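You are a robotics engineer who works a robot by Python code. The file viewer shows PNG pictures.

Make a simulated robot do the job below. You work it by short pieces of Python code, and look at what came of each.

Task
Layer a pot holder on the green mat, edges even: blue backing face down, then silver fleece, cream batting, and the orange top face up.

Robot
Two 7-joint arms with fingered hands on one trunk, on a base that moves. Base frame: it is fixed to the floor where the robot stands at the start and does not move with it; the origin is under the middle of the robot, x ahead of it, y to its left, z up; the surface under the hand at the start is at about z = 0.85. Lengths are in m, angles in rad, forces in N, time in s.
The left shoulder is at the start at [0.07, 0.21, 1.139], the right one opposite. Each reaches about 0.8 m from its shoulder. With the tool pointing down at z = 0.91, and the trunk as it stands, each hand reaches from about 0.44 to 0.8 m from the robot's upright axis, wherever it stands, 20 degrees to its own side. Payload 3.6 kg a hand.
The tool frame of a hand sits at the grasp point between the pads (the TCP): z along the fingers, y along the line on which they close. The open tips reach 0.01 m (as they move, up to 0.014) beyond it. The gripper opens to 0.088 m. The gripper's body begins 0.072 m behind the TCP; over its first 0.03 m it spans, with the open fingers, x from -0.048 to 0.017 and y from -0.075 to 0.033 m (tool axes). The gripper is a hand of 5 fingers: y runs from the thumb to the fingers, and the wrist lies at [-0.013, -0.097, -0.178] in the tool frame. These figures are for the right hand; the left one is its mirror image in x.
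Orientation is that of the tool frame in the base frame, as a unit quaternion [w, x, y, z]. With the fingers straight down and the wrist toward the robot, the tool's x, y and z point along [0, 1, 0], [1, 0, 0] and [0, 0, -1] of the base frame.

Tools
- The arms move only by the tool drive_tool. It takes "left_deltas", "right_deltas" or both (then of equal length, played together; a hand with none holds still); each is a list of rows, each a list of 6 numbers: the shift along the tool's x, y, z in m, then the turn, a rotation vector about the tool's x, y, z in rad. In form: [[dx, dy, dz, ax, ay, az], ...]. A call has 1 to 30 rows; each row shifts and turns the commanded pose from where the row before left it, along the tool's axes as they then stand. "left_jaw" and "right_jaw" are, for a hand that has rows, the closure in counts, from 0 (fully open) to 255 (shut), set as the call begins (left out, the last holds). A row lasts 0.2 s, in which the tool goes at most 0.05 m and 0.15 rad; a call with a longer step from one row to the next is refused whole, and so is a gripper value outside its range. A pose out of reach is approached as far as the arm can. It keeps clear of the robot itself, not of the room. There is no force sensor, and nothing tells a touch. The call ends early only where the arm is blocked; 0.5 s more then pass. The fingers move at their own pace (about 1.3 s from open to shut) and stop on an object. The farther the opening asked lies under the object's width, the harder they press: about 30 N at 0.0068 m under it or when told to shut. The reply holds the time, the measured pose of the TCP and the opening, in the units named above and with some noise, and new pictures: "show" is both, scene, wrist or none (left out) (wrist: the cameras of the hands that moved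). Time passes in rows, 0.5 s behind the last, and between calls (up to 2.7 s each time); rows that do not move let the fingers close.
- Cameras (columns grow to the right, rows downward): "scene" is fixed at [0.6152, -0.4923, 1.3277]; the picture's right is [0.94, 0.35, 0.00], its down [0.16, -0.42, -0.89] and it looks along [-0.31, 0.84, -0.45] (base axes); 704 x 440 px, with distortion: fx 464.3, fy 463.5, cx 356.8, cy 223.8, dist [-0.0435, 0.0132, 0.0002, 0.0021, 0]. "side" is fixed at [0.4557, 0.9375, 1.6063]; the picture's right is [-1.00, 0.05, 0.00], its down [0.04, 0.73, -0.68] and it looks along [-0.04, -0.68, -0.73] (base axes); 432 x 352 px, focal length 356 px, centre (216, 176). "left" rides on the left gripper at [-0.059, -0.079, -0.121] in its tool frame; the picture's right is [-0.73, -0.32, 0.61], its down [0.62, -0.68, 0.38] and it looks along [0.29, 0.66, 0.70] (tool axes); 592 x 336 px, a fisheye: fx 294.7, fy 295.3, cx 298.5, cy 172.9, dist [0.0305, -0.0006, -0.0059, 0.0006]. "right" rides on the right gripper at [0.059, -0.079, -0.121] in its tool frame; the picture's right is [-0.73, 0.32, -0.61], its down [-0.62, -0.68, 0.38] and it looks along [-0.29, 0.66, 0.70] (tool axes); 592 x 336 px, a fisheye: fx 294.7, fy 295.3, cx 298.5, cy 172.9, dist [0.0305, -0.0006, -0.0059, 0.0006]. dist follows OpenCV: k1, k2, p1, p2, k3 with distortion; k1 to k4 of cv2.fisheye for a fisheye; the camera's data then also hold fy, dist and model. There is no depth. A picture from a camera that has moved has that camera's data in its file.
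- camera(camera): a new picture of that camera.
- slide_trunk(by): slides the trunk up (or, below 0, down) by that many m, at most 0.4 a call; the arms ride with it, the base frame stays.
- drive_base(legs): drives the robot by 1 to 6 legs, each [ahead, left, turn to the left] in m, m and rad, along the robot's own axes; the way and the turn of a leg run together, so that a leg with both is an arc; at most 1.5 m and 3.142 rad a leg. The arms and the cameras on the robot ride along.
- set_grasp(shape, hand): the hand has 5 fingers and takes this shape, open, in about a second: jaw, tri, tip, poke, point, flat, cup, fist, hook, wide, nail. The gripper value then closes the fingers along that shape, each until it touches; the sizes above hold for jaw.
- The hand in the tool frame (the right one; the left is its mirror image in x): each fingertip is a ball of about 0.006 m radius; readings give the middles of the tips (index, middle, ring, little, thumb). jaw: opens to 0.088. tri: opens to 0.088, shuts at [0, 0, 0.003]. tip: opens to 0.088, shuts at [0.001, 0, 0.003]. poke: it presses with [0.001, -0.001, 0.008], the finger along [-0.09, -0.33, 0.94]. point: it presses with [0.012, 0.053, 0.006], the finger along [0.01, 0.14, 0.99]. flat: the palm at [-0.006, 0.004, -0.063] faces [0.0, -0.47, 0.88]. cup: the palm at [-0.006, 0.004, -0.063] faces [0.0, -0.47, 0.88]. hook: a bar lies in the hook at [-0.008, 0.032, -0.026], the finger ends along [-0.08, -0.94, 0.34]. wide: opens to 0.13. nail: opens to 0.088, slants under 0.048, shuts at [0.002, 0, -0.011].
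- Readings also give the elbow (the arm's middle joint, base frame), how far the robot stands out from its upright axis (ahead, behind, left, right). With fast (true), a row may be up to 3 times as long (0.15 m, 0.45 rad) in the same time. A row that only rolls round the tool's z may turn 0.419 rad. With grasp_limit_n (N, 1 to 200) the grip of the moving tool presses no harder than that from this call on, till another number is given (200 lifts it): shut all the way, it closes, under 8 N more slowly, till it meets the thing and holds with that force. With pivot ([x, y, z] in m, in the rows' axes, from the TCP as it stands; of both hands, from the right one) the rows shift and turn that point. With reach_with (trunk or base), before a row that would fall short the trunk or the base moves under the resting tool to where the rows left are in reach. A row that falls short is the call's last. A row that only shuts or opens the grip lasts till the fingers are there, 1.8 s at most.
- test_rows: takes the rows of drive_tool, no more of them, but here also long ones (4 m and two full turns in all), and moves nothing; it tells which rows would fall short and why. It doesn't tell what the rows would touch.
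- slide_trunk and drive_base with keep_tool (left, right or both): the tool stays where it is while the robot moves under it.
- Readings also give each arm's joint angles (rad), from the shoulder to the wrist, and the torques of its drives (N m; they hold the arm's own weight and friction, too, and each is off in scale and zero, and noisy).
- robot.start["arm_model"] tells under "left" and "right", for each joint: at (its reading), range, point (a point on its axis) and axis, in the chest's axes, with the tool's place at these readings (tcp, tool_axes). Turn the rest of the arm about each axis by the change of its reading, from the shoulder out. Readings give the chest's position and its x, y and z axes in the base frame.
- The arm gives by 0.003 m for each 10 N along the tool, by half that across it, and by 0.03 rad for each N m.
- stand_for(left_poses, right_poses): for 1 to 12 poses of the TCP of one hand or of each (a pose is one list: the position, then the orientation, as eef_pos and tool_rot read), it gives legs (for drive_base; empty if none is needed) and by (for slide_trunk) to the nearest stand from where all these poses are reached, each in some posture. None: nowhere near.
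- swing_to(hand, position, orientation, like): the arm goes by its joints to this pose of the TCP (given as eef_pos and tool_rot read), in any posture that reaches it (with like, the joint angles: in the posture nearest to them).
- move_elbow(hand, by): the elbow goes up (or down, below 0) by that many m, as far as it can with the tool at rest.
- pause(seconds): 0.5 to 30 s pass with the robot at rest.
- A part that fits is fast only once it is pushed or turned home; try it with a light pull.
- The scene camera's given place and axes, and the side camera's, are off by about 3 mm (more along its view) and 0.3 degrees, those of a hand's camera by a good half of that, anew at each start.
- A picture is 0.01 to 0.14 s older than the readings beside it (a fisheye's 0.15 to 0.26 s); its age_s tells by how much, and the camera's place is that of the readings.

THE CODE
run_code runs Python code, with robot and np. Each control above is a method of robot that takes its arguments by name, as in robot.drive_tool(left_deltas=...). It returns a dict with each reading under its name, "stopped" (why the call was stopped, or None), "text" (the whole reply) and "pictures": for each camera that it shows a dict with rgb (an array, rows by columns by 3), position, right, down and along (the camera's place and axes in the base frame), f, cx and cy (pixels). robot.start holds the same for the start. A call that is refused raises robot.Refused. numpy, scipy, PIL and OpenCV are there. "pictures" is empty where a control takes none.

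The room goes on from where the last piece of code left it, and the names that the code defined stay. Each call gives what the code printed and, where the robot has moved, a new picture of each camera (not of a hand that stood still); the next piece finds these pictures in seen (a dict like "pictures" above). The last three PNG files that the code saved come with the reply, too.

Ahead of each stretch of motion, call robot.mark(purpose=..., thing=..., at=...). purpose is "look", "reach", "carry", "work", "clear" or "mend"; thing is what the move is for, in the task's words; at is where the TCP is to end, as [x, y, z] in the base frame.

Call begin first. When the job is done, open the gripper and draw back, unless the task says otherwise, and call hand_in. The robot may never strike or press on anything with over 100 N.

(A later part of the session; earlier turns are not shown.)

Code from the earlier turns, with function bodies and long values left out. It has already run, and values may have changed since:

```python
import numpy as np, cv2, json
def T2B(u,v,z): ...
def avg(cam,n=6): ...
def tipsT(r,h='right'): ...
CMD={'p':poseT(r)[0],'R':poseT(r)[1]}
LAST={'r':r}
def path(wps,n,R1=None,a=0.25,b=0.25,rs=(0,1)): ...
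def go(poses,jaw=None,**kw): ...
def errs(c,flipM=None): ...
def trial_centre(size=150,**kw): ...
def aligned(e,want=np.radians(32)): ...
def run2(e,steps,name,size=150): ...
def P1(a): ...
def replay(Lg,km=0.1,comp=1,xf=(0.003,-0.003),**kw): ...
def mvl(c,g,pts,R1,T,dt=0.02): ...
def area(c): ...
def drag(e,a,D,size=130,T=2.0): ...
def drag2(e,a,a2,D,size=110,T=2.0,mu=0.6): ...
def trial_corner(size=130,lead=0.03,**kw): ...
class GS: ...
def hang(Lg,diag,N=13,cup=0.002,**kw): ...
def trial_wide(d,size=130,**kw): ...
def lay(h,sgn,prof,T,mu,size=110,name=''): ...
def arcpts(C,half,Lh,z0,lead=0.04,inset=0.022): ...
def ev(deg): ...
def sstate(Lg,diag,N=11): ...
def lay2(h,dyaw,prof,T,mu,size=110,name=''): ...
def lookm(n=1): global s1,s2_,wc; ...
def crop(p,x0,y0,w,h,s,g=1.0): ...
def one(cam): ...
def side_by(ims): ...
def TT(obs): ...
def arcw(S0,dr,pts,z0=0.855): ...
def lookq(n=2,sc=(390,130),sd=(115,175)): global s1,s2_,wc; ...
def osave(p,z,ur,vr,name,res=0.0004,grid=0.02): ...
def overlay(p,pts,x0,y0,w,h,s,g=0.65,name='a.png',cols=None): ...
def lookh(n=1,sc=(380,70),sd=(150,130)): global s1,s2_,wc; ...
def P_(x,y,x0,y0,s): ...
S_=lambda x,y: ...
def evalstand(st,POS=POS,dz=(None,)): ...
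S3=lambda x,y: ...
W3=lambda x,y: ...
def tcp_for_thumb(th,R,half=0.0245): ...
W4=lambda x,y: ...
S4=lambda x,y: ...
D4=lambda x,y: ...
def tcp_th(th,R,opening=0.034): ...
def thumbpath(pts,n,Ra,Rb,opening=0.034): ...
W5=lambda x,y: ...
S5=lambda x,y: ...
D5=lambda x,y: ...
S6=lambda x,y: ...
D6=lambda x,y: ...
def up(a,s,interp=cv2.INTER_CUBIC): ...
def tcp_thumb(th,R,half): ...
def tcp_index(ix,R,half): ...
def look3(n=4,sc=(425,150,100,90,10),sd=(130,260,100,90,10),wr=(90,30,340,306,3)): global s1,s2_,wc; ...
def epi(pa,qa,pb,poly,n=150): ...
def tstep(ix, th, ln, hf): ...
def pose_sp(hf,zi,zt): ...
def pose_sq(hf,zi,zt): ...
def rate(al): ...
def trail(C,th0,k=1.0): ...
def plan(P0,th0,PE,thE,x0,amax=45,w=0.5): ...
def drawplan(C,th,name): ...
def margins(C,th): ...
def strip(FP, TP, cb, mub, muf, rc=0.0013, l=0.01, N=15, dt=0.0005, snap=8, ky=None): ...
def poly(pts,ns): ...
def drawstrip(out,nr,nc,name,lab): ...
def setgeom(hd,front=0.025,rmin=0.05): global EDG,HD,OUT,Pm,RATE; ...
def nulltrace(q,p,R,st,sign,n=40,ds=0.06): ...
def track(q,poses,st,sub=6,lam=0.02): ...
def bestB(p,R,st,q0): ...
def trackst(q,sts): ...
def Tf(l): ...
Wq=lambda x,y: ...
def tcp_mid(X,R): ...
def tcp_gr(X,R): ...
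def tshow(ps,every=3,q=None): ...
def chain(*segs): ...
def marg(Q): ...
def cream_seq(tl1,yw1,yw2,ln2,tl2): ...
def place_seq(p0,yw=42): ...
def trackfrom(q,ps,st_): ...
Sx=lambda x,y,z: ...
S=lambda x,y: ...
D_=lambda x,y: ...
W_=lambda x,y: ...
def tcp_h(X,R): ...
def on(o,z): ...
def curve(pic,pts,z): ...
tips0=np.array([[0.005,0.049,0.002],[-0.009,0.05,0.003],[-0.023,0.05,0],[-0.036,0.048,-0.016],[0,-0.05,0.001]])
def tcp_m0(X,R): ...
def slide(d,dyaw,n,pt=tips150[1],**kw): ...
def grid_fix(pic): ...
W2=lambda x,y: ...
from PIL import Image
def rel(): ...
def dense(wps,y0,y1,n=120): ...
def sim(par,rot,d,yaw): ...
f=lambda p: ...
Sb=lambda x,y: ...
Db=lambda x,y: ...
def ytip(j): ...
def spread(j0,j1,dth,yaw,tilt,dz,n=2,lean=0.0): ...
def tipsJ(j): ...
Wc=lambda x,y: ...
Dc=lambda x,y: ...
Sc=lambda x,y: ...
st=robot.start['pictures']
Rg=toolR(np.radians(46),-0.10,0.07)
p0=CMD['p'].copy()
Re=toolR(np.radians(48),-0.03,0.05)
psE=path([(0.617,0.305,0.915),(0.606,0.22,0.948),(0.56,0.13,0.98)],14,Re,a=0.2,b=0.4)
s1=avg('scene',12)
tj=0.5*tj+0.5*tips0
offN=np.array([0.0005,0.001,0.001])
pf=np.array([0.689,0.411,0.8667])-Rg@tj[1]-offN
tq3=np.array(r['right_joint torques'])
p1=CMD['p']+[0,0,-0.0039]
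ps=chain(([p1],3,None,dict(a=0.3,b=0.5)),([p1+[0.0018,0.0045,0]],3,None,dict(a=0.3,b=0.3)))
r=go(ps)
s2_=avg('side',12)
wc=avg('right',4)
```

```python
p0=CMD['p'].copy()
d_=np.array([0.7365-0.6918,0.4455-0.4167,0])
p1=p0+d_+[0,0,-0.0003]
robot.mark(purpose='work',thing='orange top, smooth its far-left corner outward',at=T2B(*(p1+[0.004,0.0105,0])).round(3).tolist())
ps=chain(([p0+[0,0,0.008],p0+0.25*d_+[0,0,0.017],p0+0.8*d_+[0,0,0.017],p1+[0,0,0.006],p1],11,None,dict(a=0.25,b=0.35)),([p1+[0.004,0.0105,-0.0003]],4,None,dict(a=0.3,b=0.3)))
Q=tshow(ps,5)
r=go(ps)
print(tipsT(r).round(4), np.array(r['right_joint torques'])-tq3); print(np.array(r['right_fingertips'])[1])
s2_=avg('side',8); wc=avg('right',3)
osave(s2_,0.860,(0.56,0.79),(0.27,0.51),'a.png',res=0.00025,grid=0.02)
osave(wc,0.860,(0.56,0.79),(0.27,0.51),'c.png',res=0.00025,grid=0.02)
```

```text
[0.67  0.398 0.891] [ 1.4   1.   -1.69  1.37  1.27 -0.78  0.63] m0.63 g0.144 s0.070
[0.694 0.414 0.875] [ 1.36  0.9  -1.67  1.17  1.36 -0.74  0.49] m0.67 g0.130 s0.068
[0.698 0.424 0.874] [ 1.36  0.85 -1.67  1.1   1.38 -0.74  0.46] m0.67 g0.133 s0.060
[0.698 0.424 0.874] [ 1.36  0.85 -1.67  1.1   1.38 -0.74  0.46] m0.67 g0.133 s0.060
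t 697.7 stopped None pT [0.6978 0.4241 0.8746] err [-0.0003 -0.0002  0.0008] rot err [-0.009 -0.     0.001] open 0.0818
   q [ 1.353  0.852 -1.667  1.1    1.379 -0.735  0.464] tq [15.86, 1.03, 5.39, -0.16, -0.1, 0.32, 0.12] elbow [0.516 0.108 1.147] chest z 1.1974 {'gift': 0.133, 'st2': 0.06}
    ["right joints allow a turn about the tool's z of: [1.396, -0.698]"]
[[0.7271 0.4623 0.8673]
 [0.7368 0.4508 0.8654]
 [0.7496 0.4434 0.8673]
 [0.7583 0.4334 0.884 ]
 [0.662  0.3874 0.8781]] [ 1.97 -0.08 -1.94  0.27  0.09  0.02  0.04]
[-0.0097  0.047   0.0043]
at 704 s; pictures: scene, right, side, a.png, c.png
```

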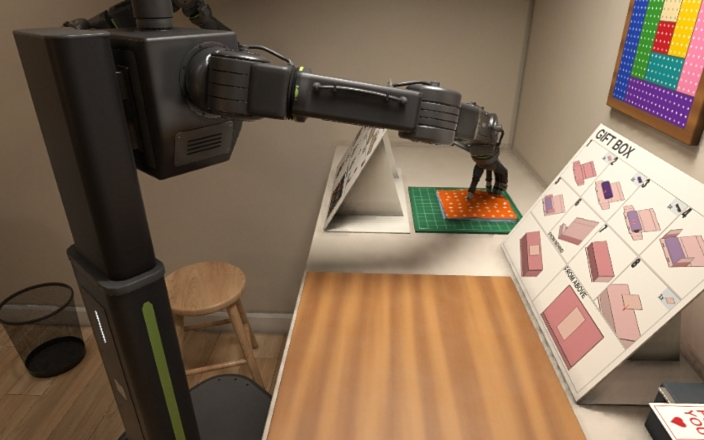

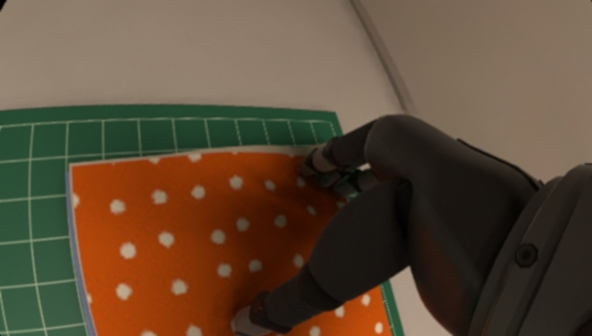

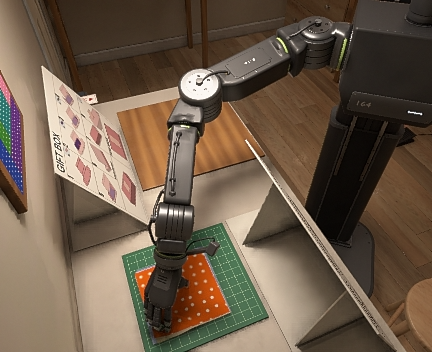

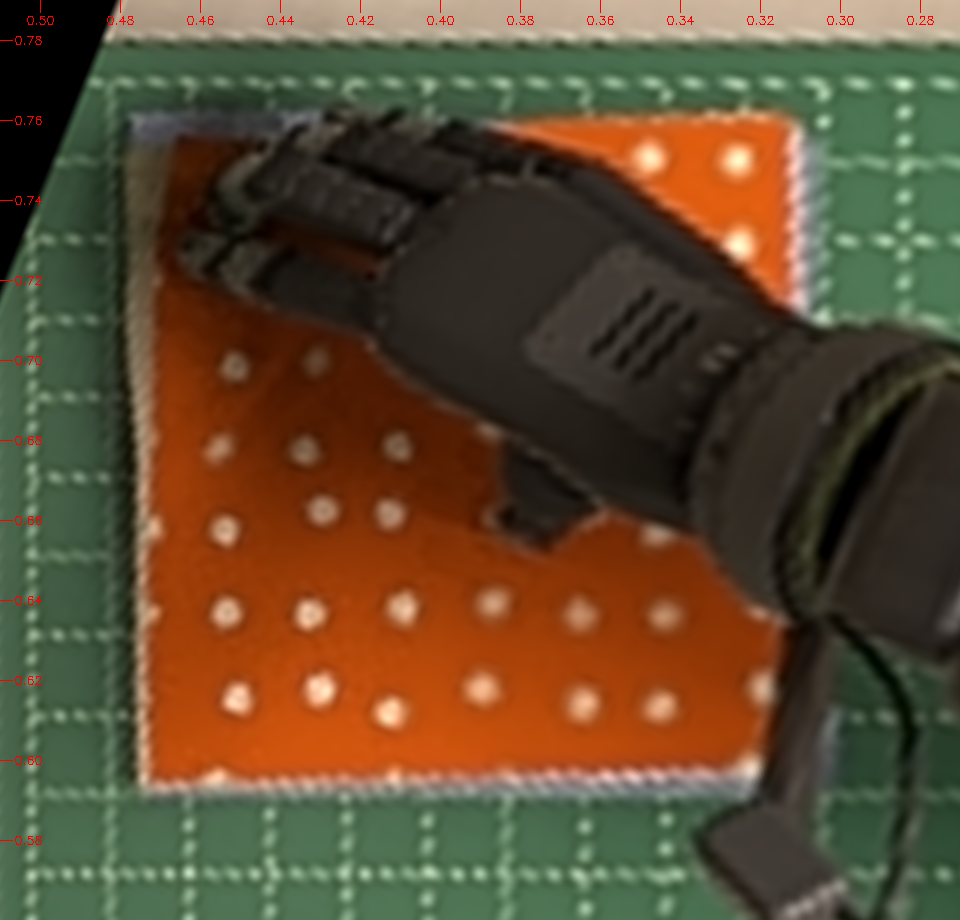

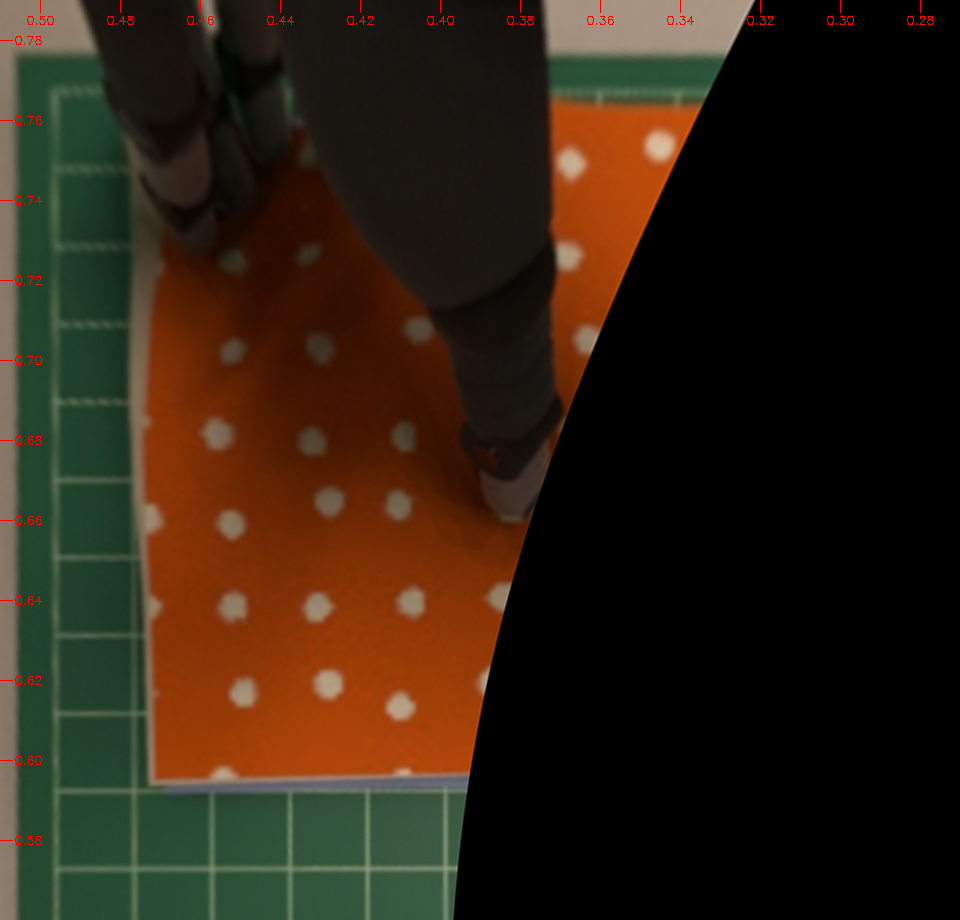

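```python
p0=CMD['p'].copy(); p1=p0+[-0.0022,-0.0036,0.0]
robot.mark(purpose='clear',thing='layered pot holder',at=T2B(0.56,0.13,0.98).round(3).tolist())
ps=[(p0+[-0.0012,-0.002,0],CMD['R']),(p1,CMD['R'])]+[(p1+[0,0,dz],CMD['R']) for dz in (0.002,0.008,0.018,0.027,0.031)]
r=go(ps)
s2_=avg('side',10); wc=avg('right',3)
osave(s2_,0.860,(0.56,0.79),(0.27,0.51),'a.png',res=0.00025,grid=0.02)
osave(wc,0.860,(0.56,0.79),(0.27,0.51),'c.png',res=0.00025,grid=0.02)
```

```text
t 707.3 stopped None pT [0.6961 0.4204 0.9054] err [ 0.0002 -0.0003  0.0006] rot err [-0.008  0.002 -0.003] open 0.0819
   q [ 1.401  0.897 -1.648  1.176  1.367 -0.805  0.483] tq [16.8, 0.65, 7.04, -0.53, -0.02, 0.26, 0.07] elbow [0.518 0.095 1.161] chest z 1.1969 {'gift': 0.143, 'st2': 0.069}
    ["right joints allow a turn about the tool's z of: [1.396, -0.873]"]
at 715 s; pictures: scene, right, side, a.png, c.png
```

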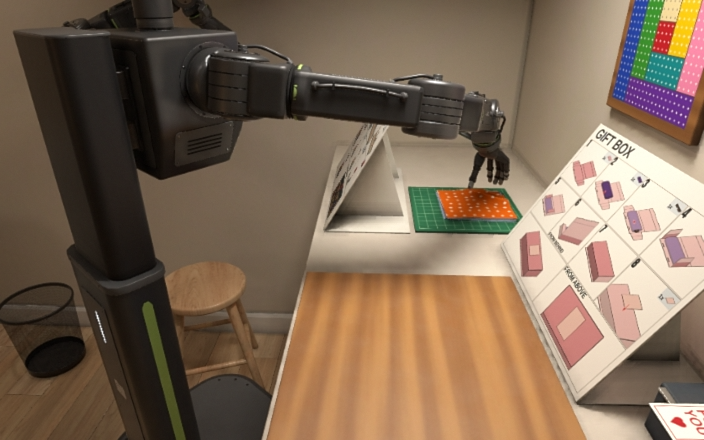

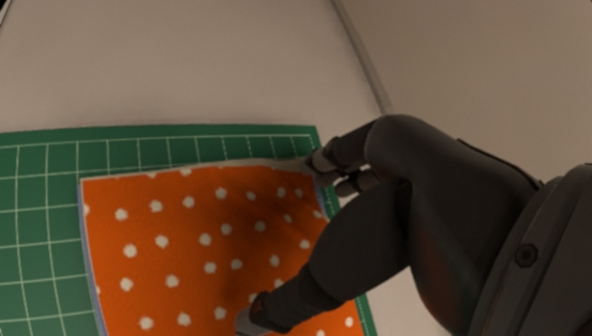

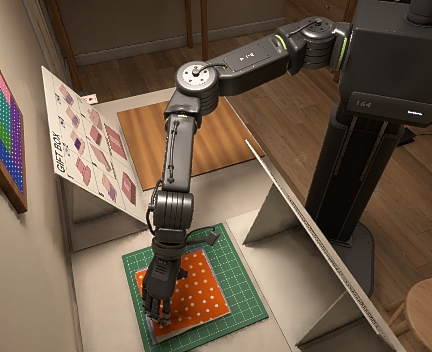

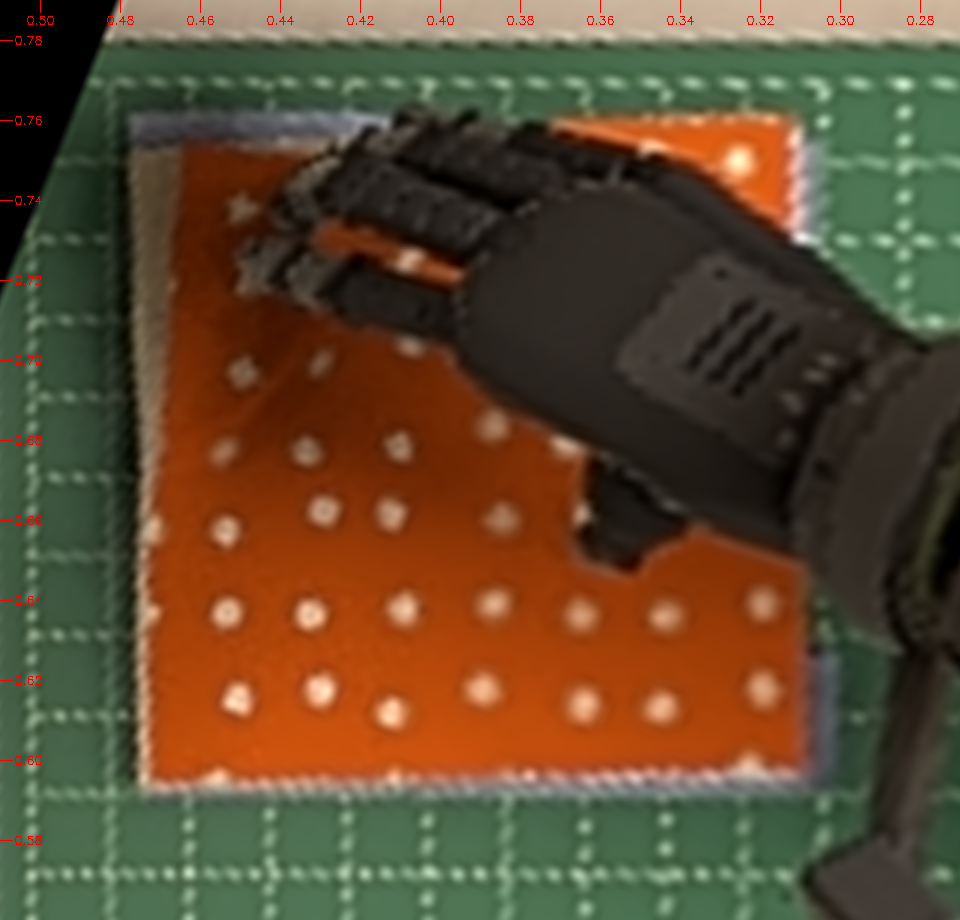

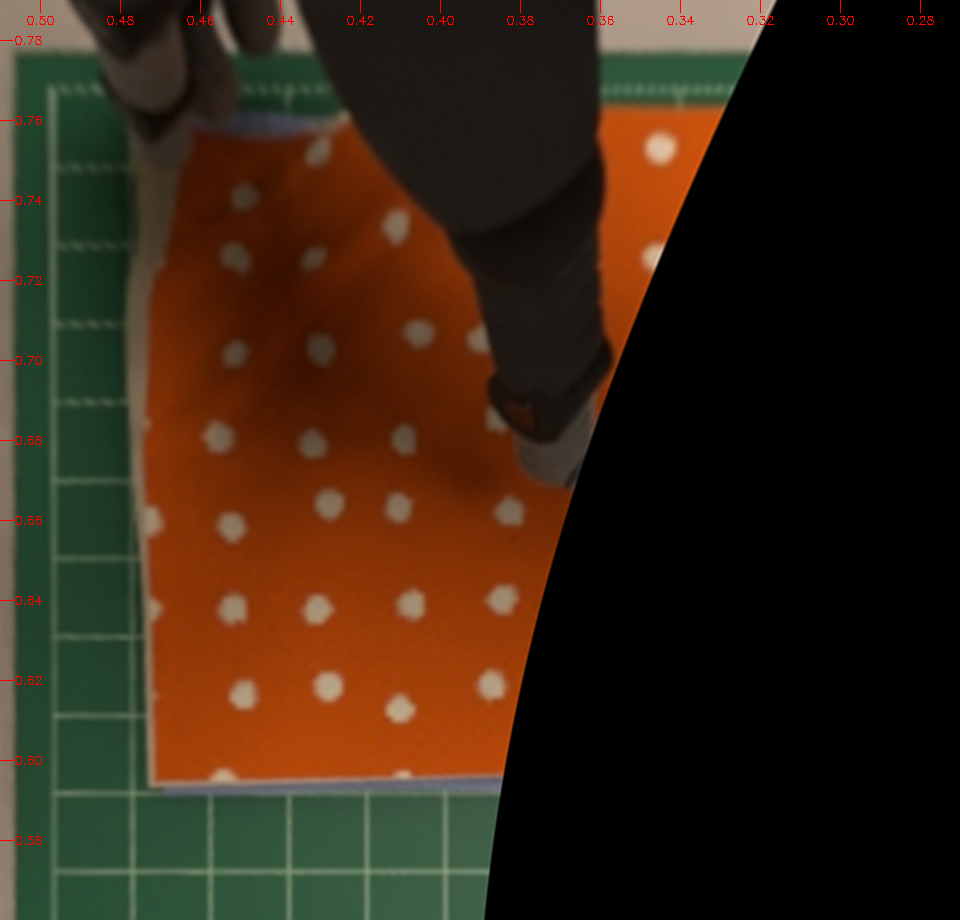

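```python
psE=path([(0.645,0.335,0.925),(0.608,0.22,0.95),(0.56,0.13,0.98)],17,Re,a=0.25,b=0.35)
Q=tshow(psE,3)
r=go(psE)
s2_=avg('side',12); wc=avg('right',4); s1=avg('scene',6)
osave(s2_,0.860,(0.56,0.79),(0.27,0.51),'a.png',res=0.00025,grid=0.02)
crop(wc,130,0,220,160,5,0.6).save('c.png')
im=Image.new('RGB',(1408,880))
im.paste(Image.fromarray(st['scene']['rgb']),(0,0)); im.paste(Image.fromarray(s1['rgb']),(704,0))
im.paste(Image.fromarray(st['side']['rgb']),(0,460)); im.paste(Image.fromarray(s2_['rgb']),(704,460)); im.save('b.png')
```

```text
[0.679 0.397 0.911] [ 1.41  1.01 -1.66  1.36  1.3  -0.81  0.58] m0.60 g0.144 s0.076
[0.643 0.329 0.926] [ 1.43  1.28 -1.67  1.72  1.18 -0.83  0.7 ] m0.58 g0.116 s0.065
[0.619 0.251 0.943] [ 1.44  1.56 -1.67  1.97  1.18 -0.82  0.64] m0.55 g0.089 s0.045
[0.588 0.178 0.963] [ 1.45  1.84 -1.66  2.16  1.25 -0.81  0.51] m0.35 g0.117 s0.070
[0.565 0.137 0.977] [ 1.45  2.03 -1.63  2.27  1.33 -0.8   0.39] m0.25 g0.144 s0.106
[0.56 0.13 0.98] [ 1.45  2.06 -1.63  2.28  1.34 -0.8   0.36] m0.23 g0.150 s0.113
t 720.6 stopped None pT [0.5595 0.1286 0.9802] err [-0.0005 -0.0014  0.0002] rot err [-0.001  0.003 -0.001] open 0.0819
   q [ 1.459  2.056 -1.627  2.274  1.358 -0.813  0.356] tq [0.36, 1.46, 7.01, -0.22, -0.01, 0.25, 0.06] elbow [ 0.359 -0.199  1.208] chest z 1.1929 {'gift': 0.147, 'st2': 0.113}
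    ["right joints allow a turn about the tool's z of: [0.873, -1.396]"]
at 733 s; pictures: scene, right, side, a.png, c.png, b.png
```

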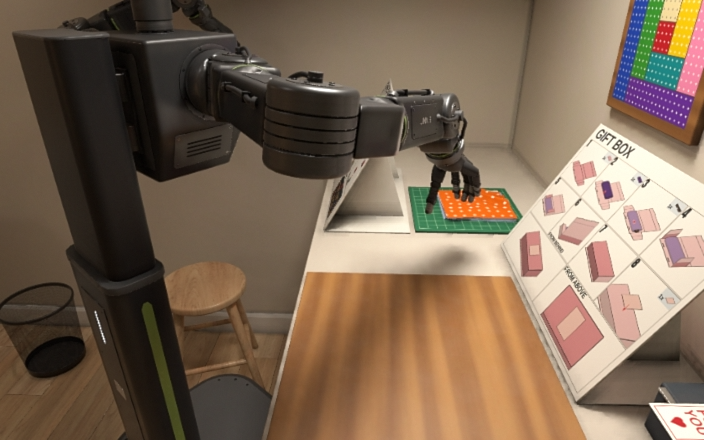

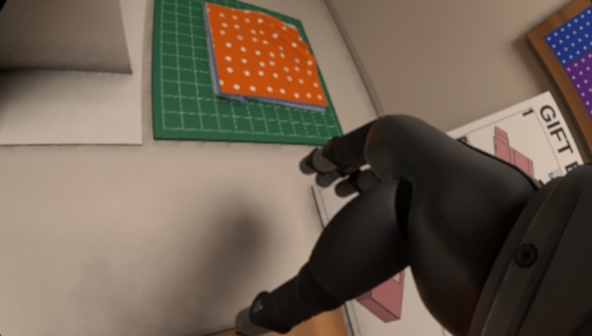

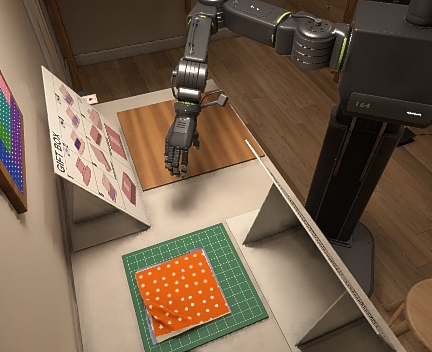

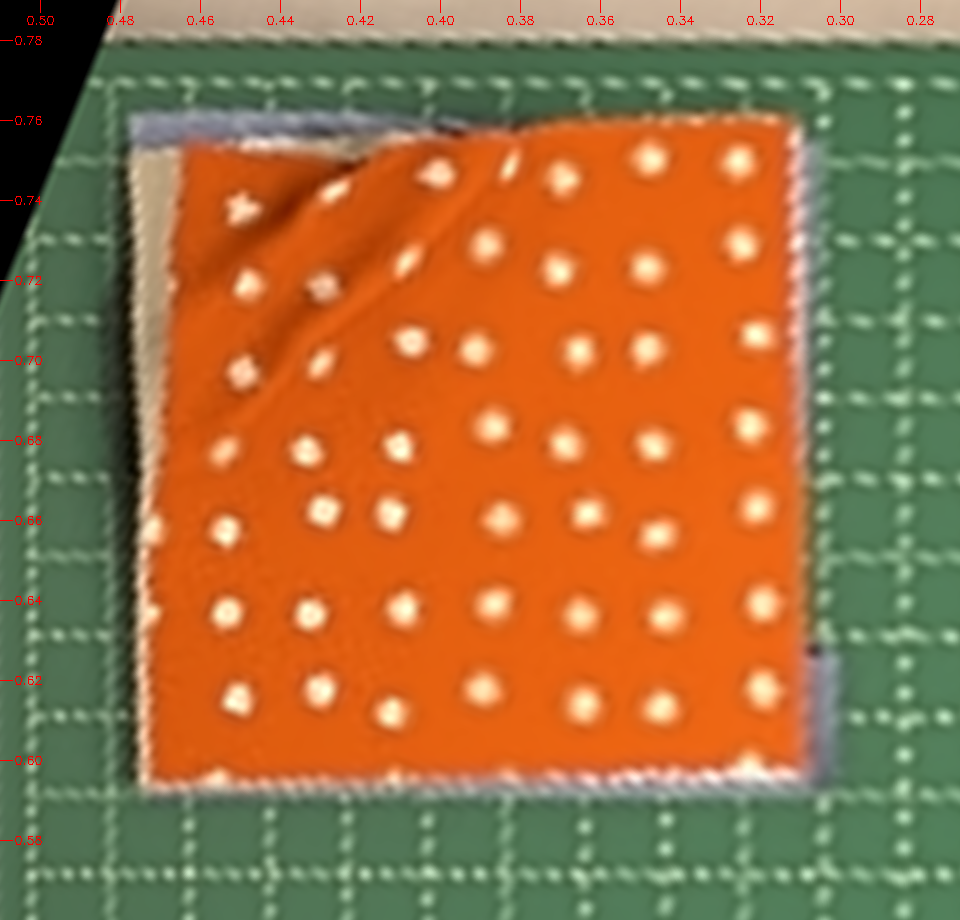

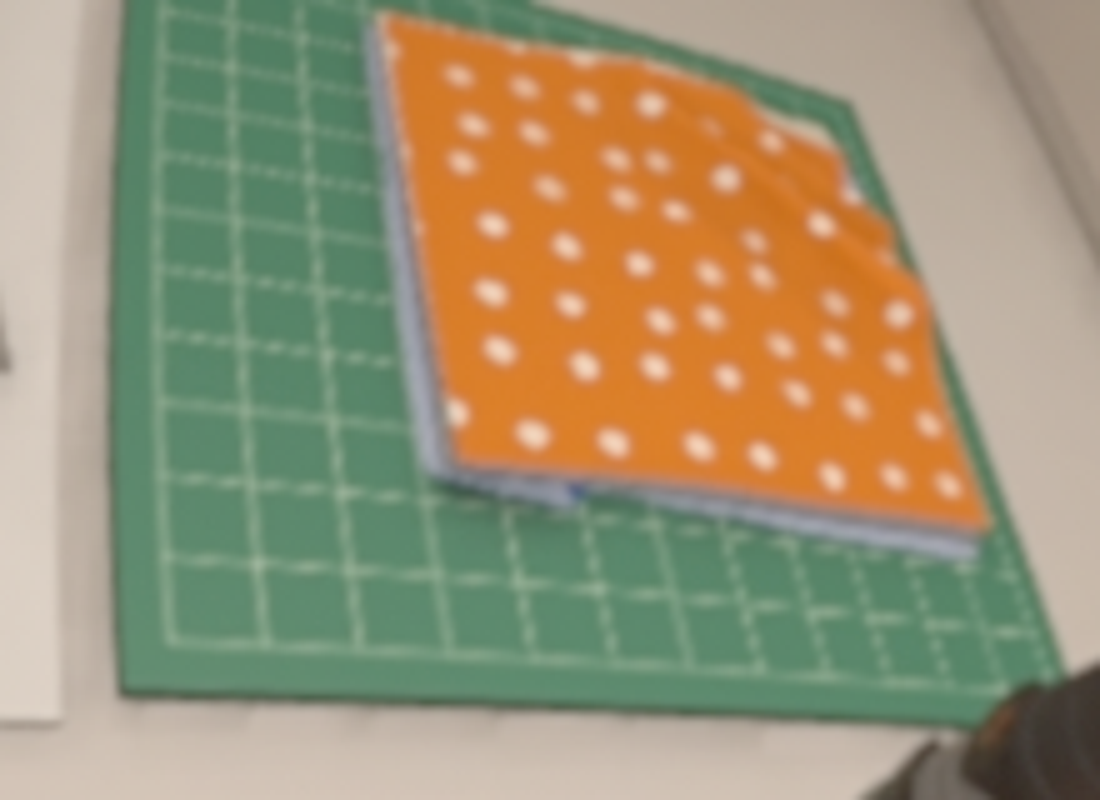

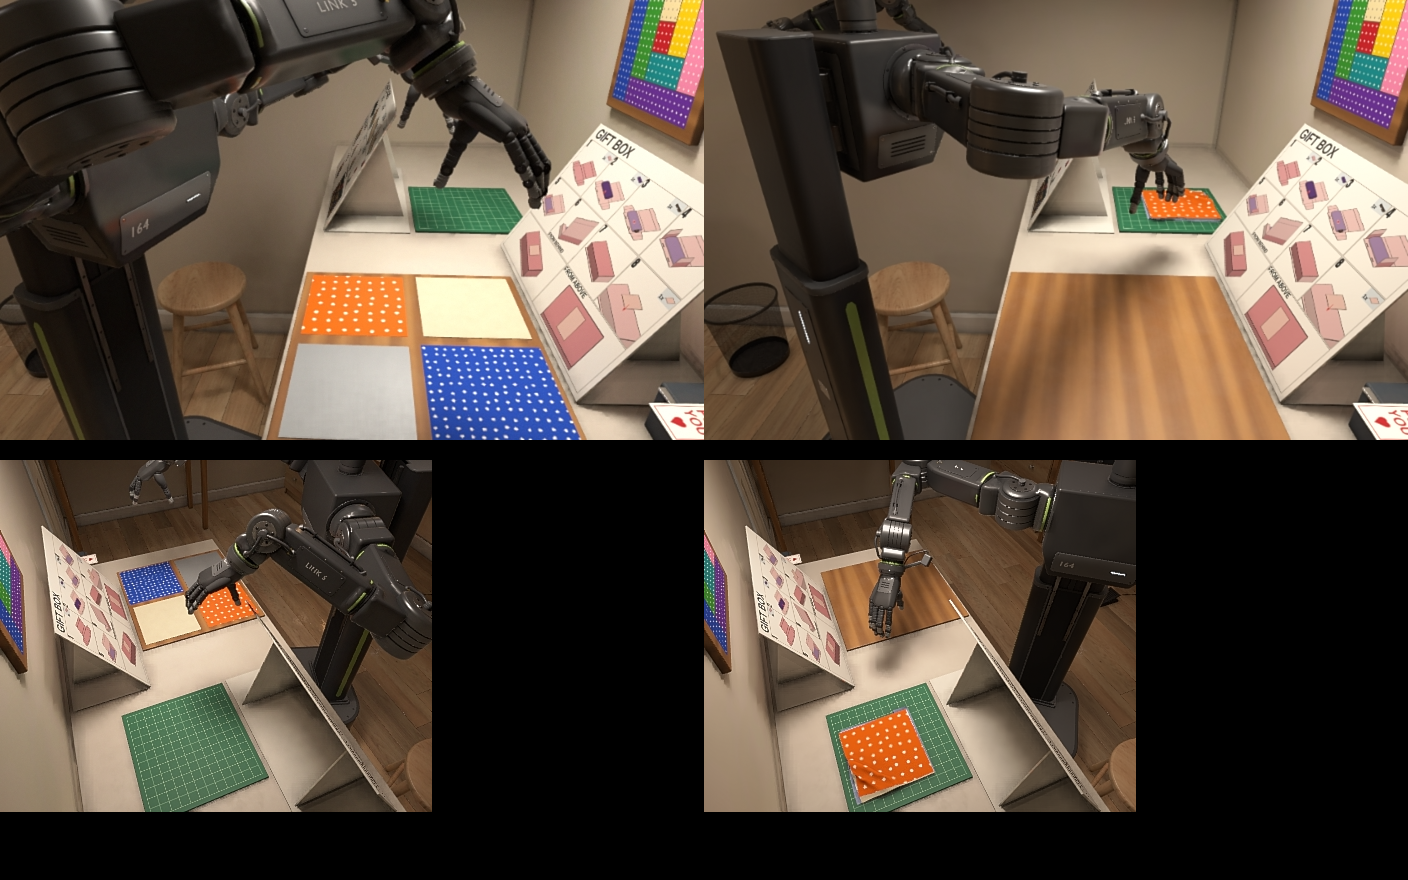

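Request:
hand_in()

```text
Handed in.
```

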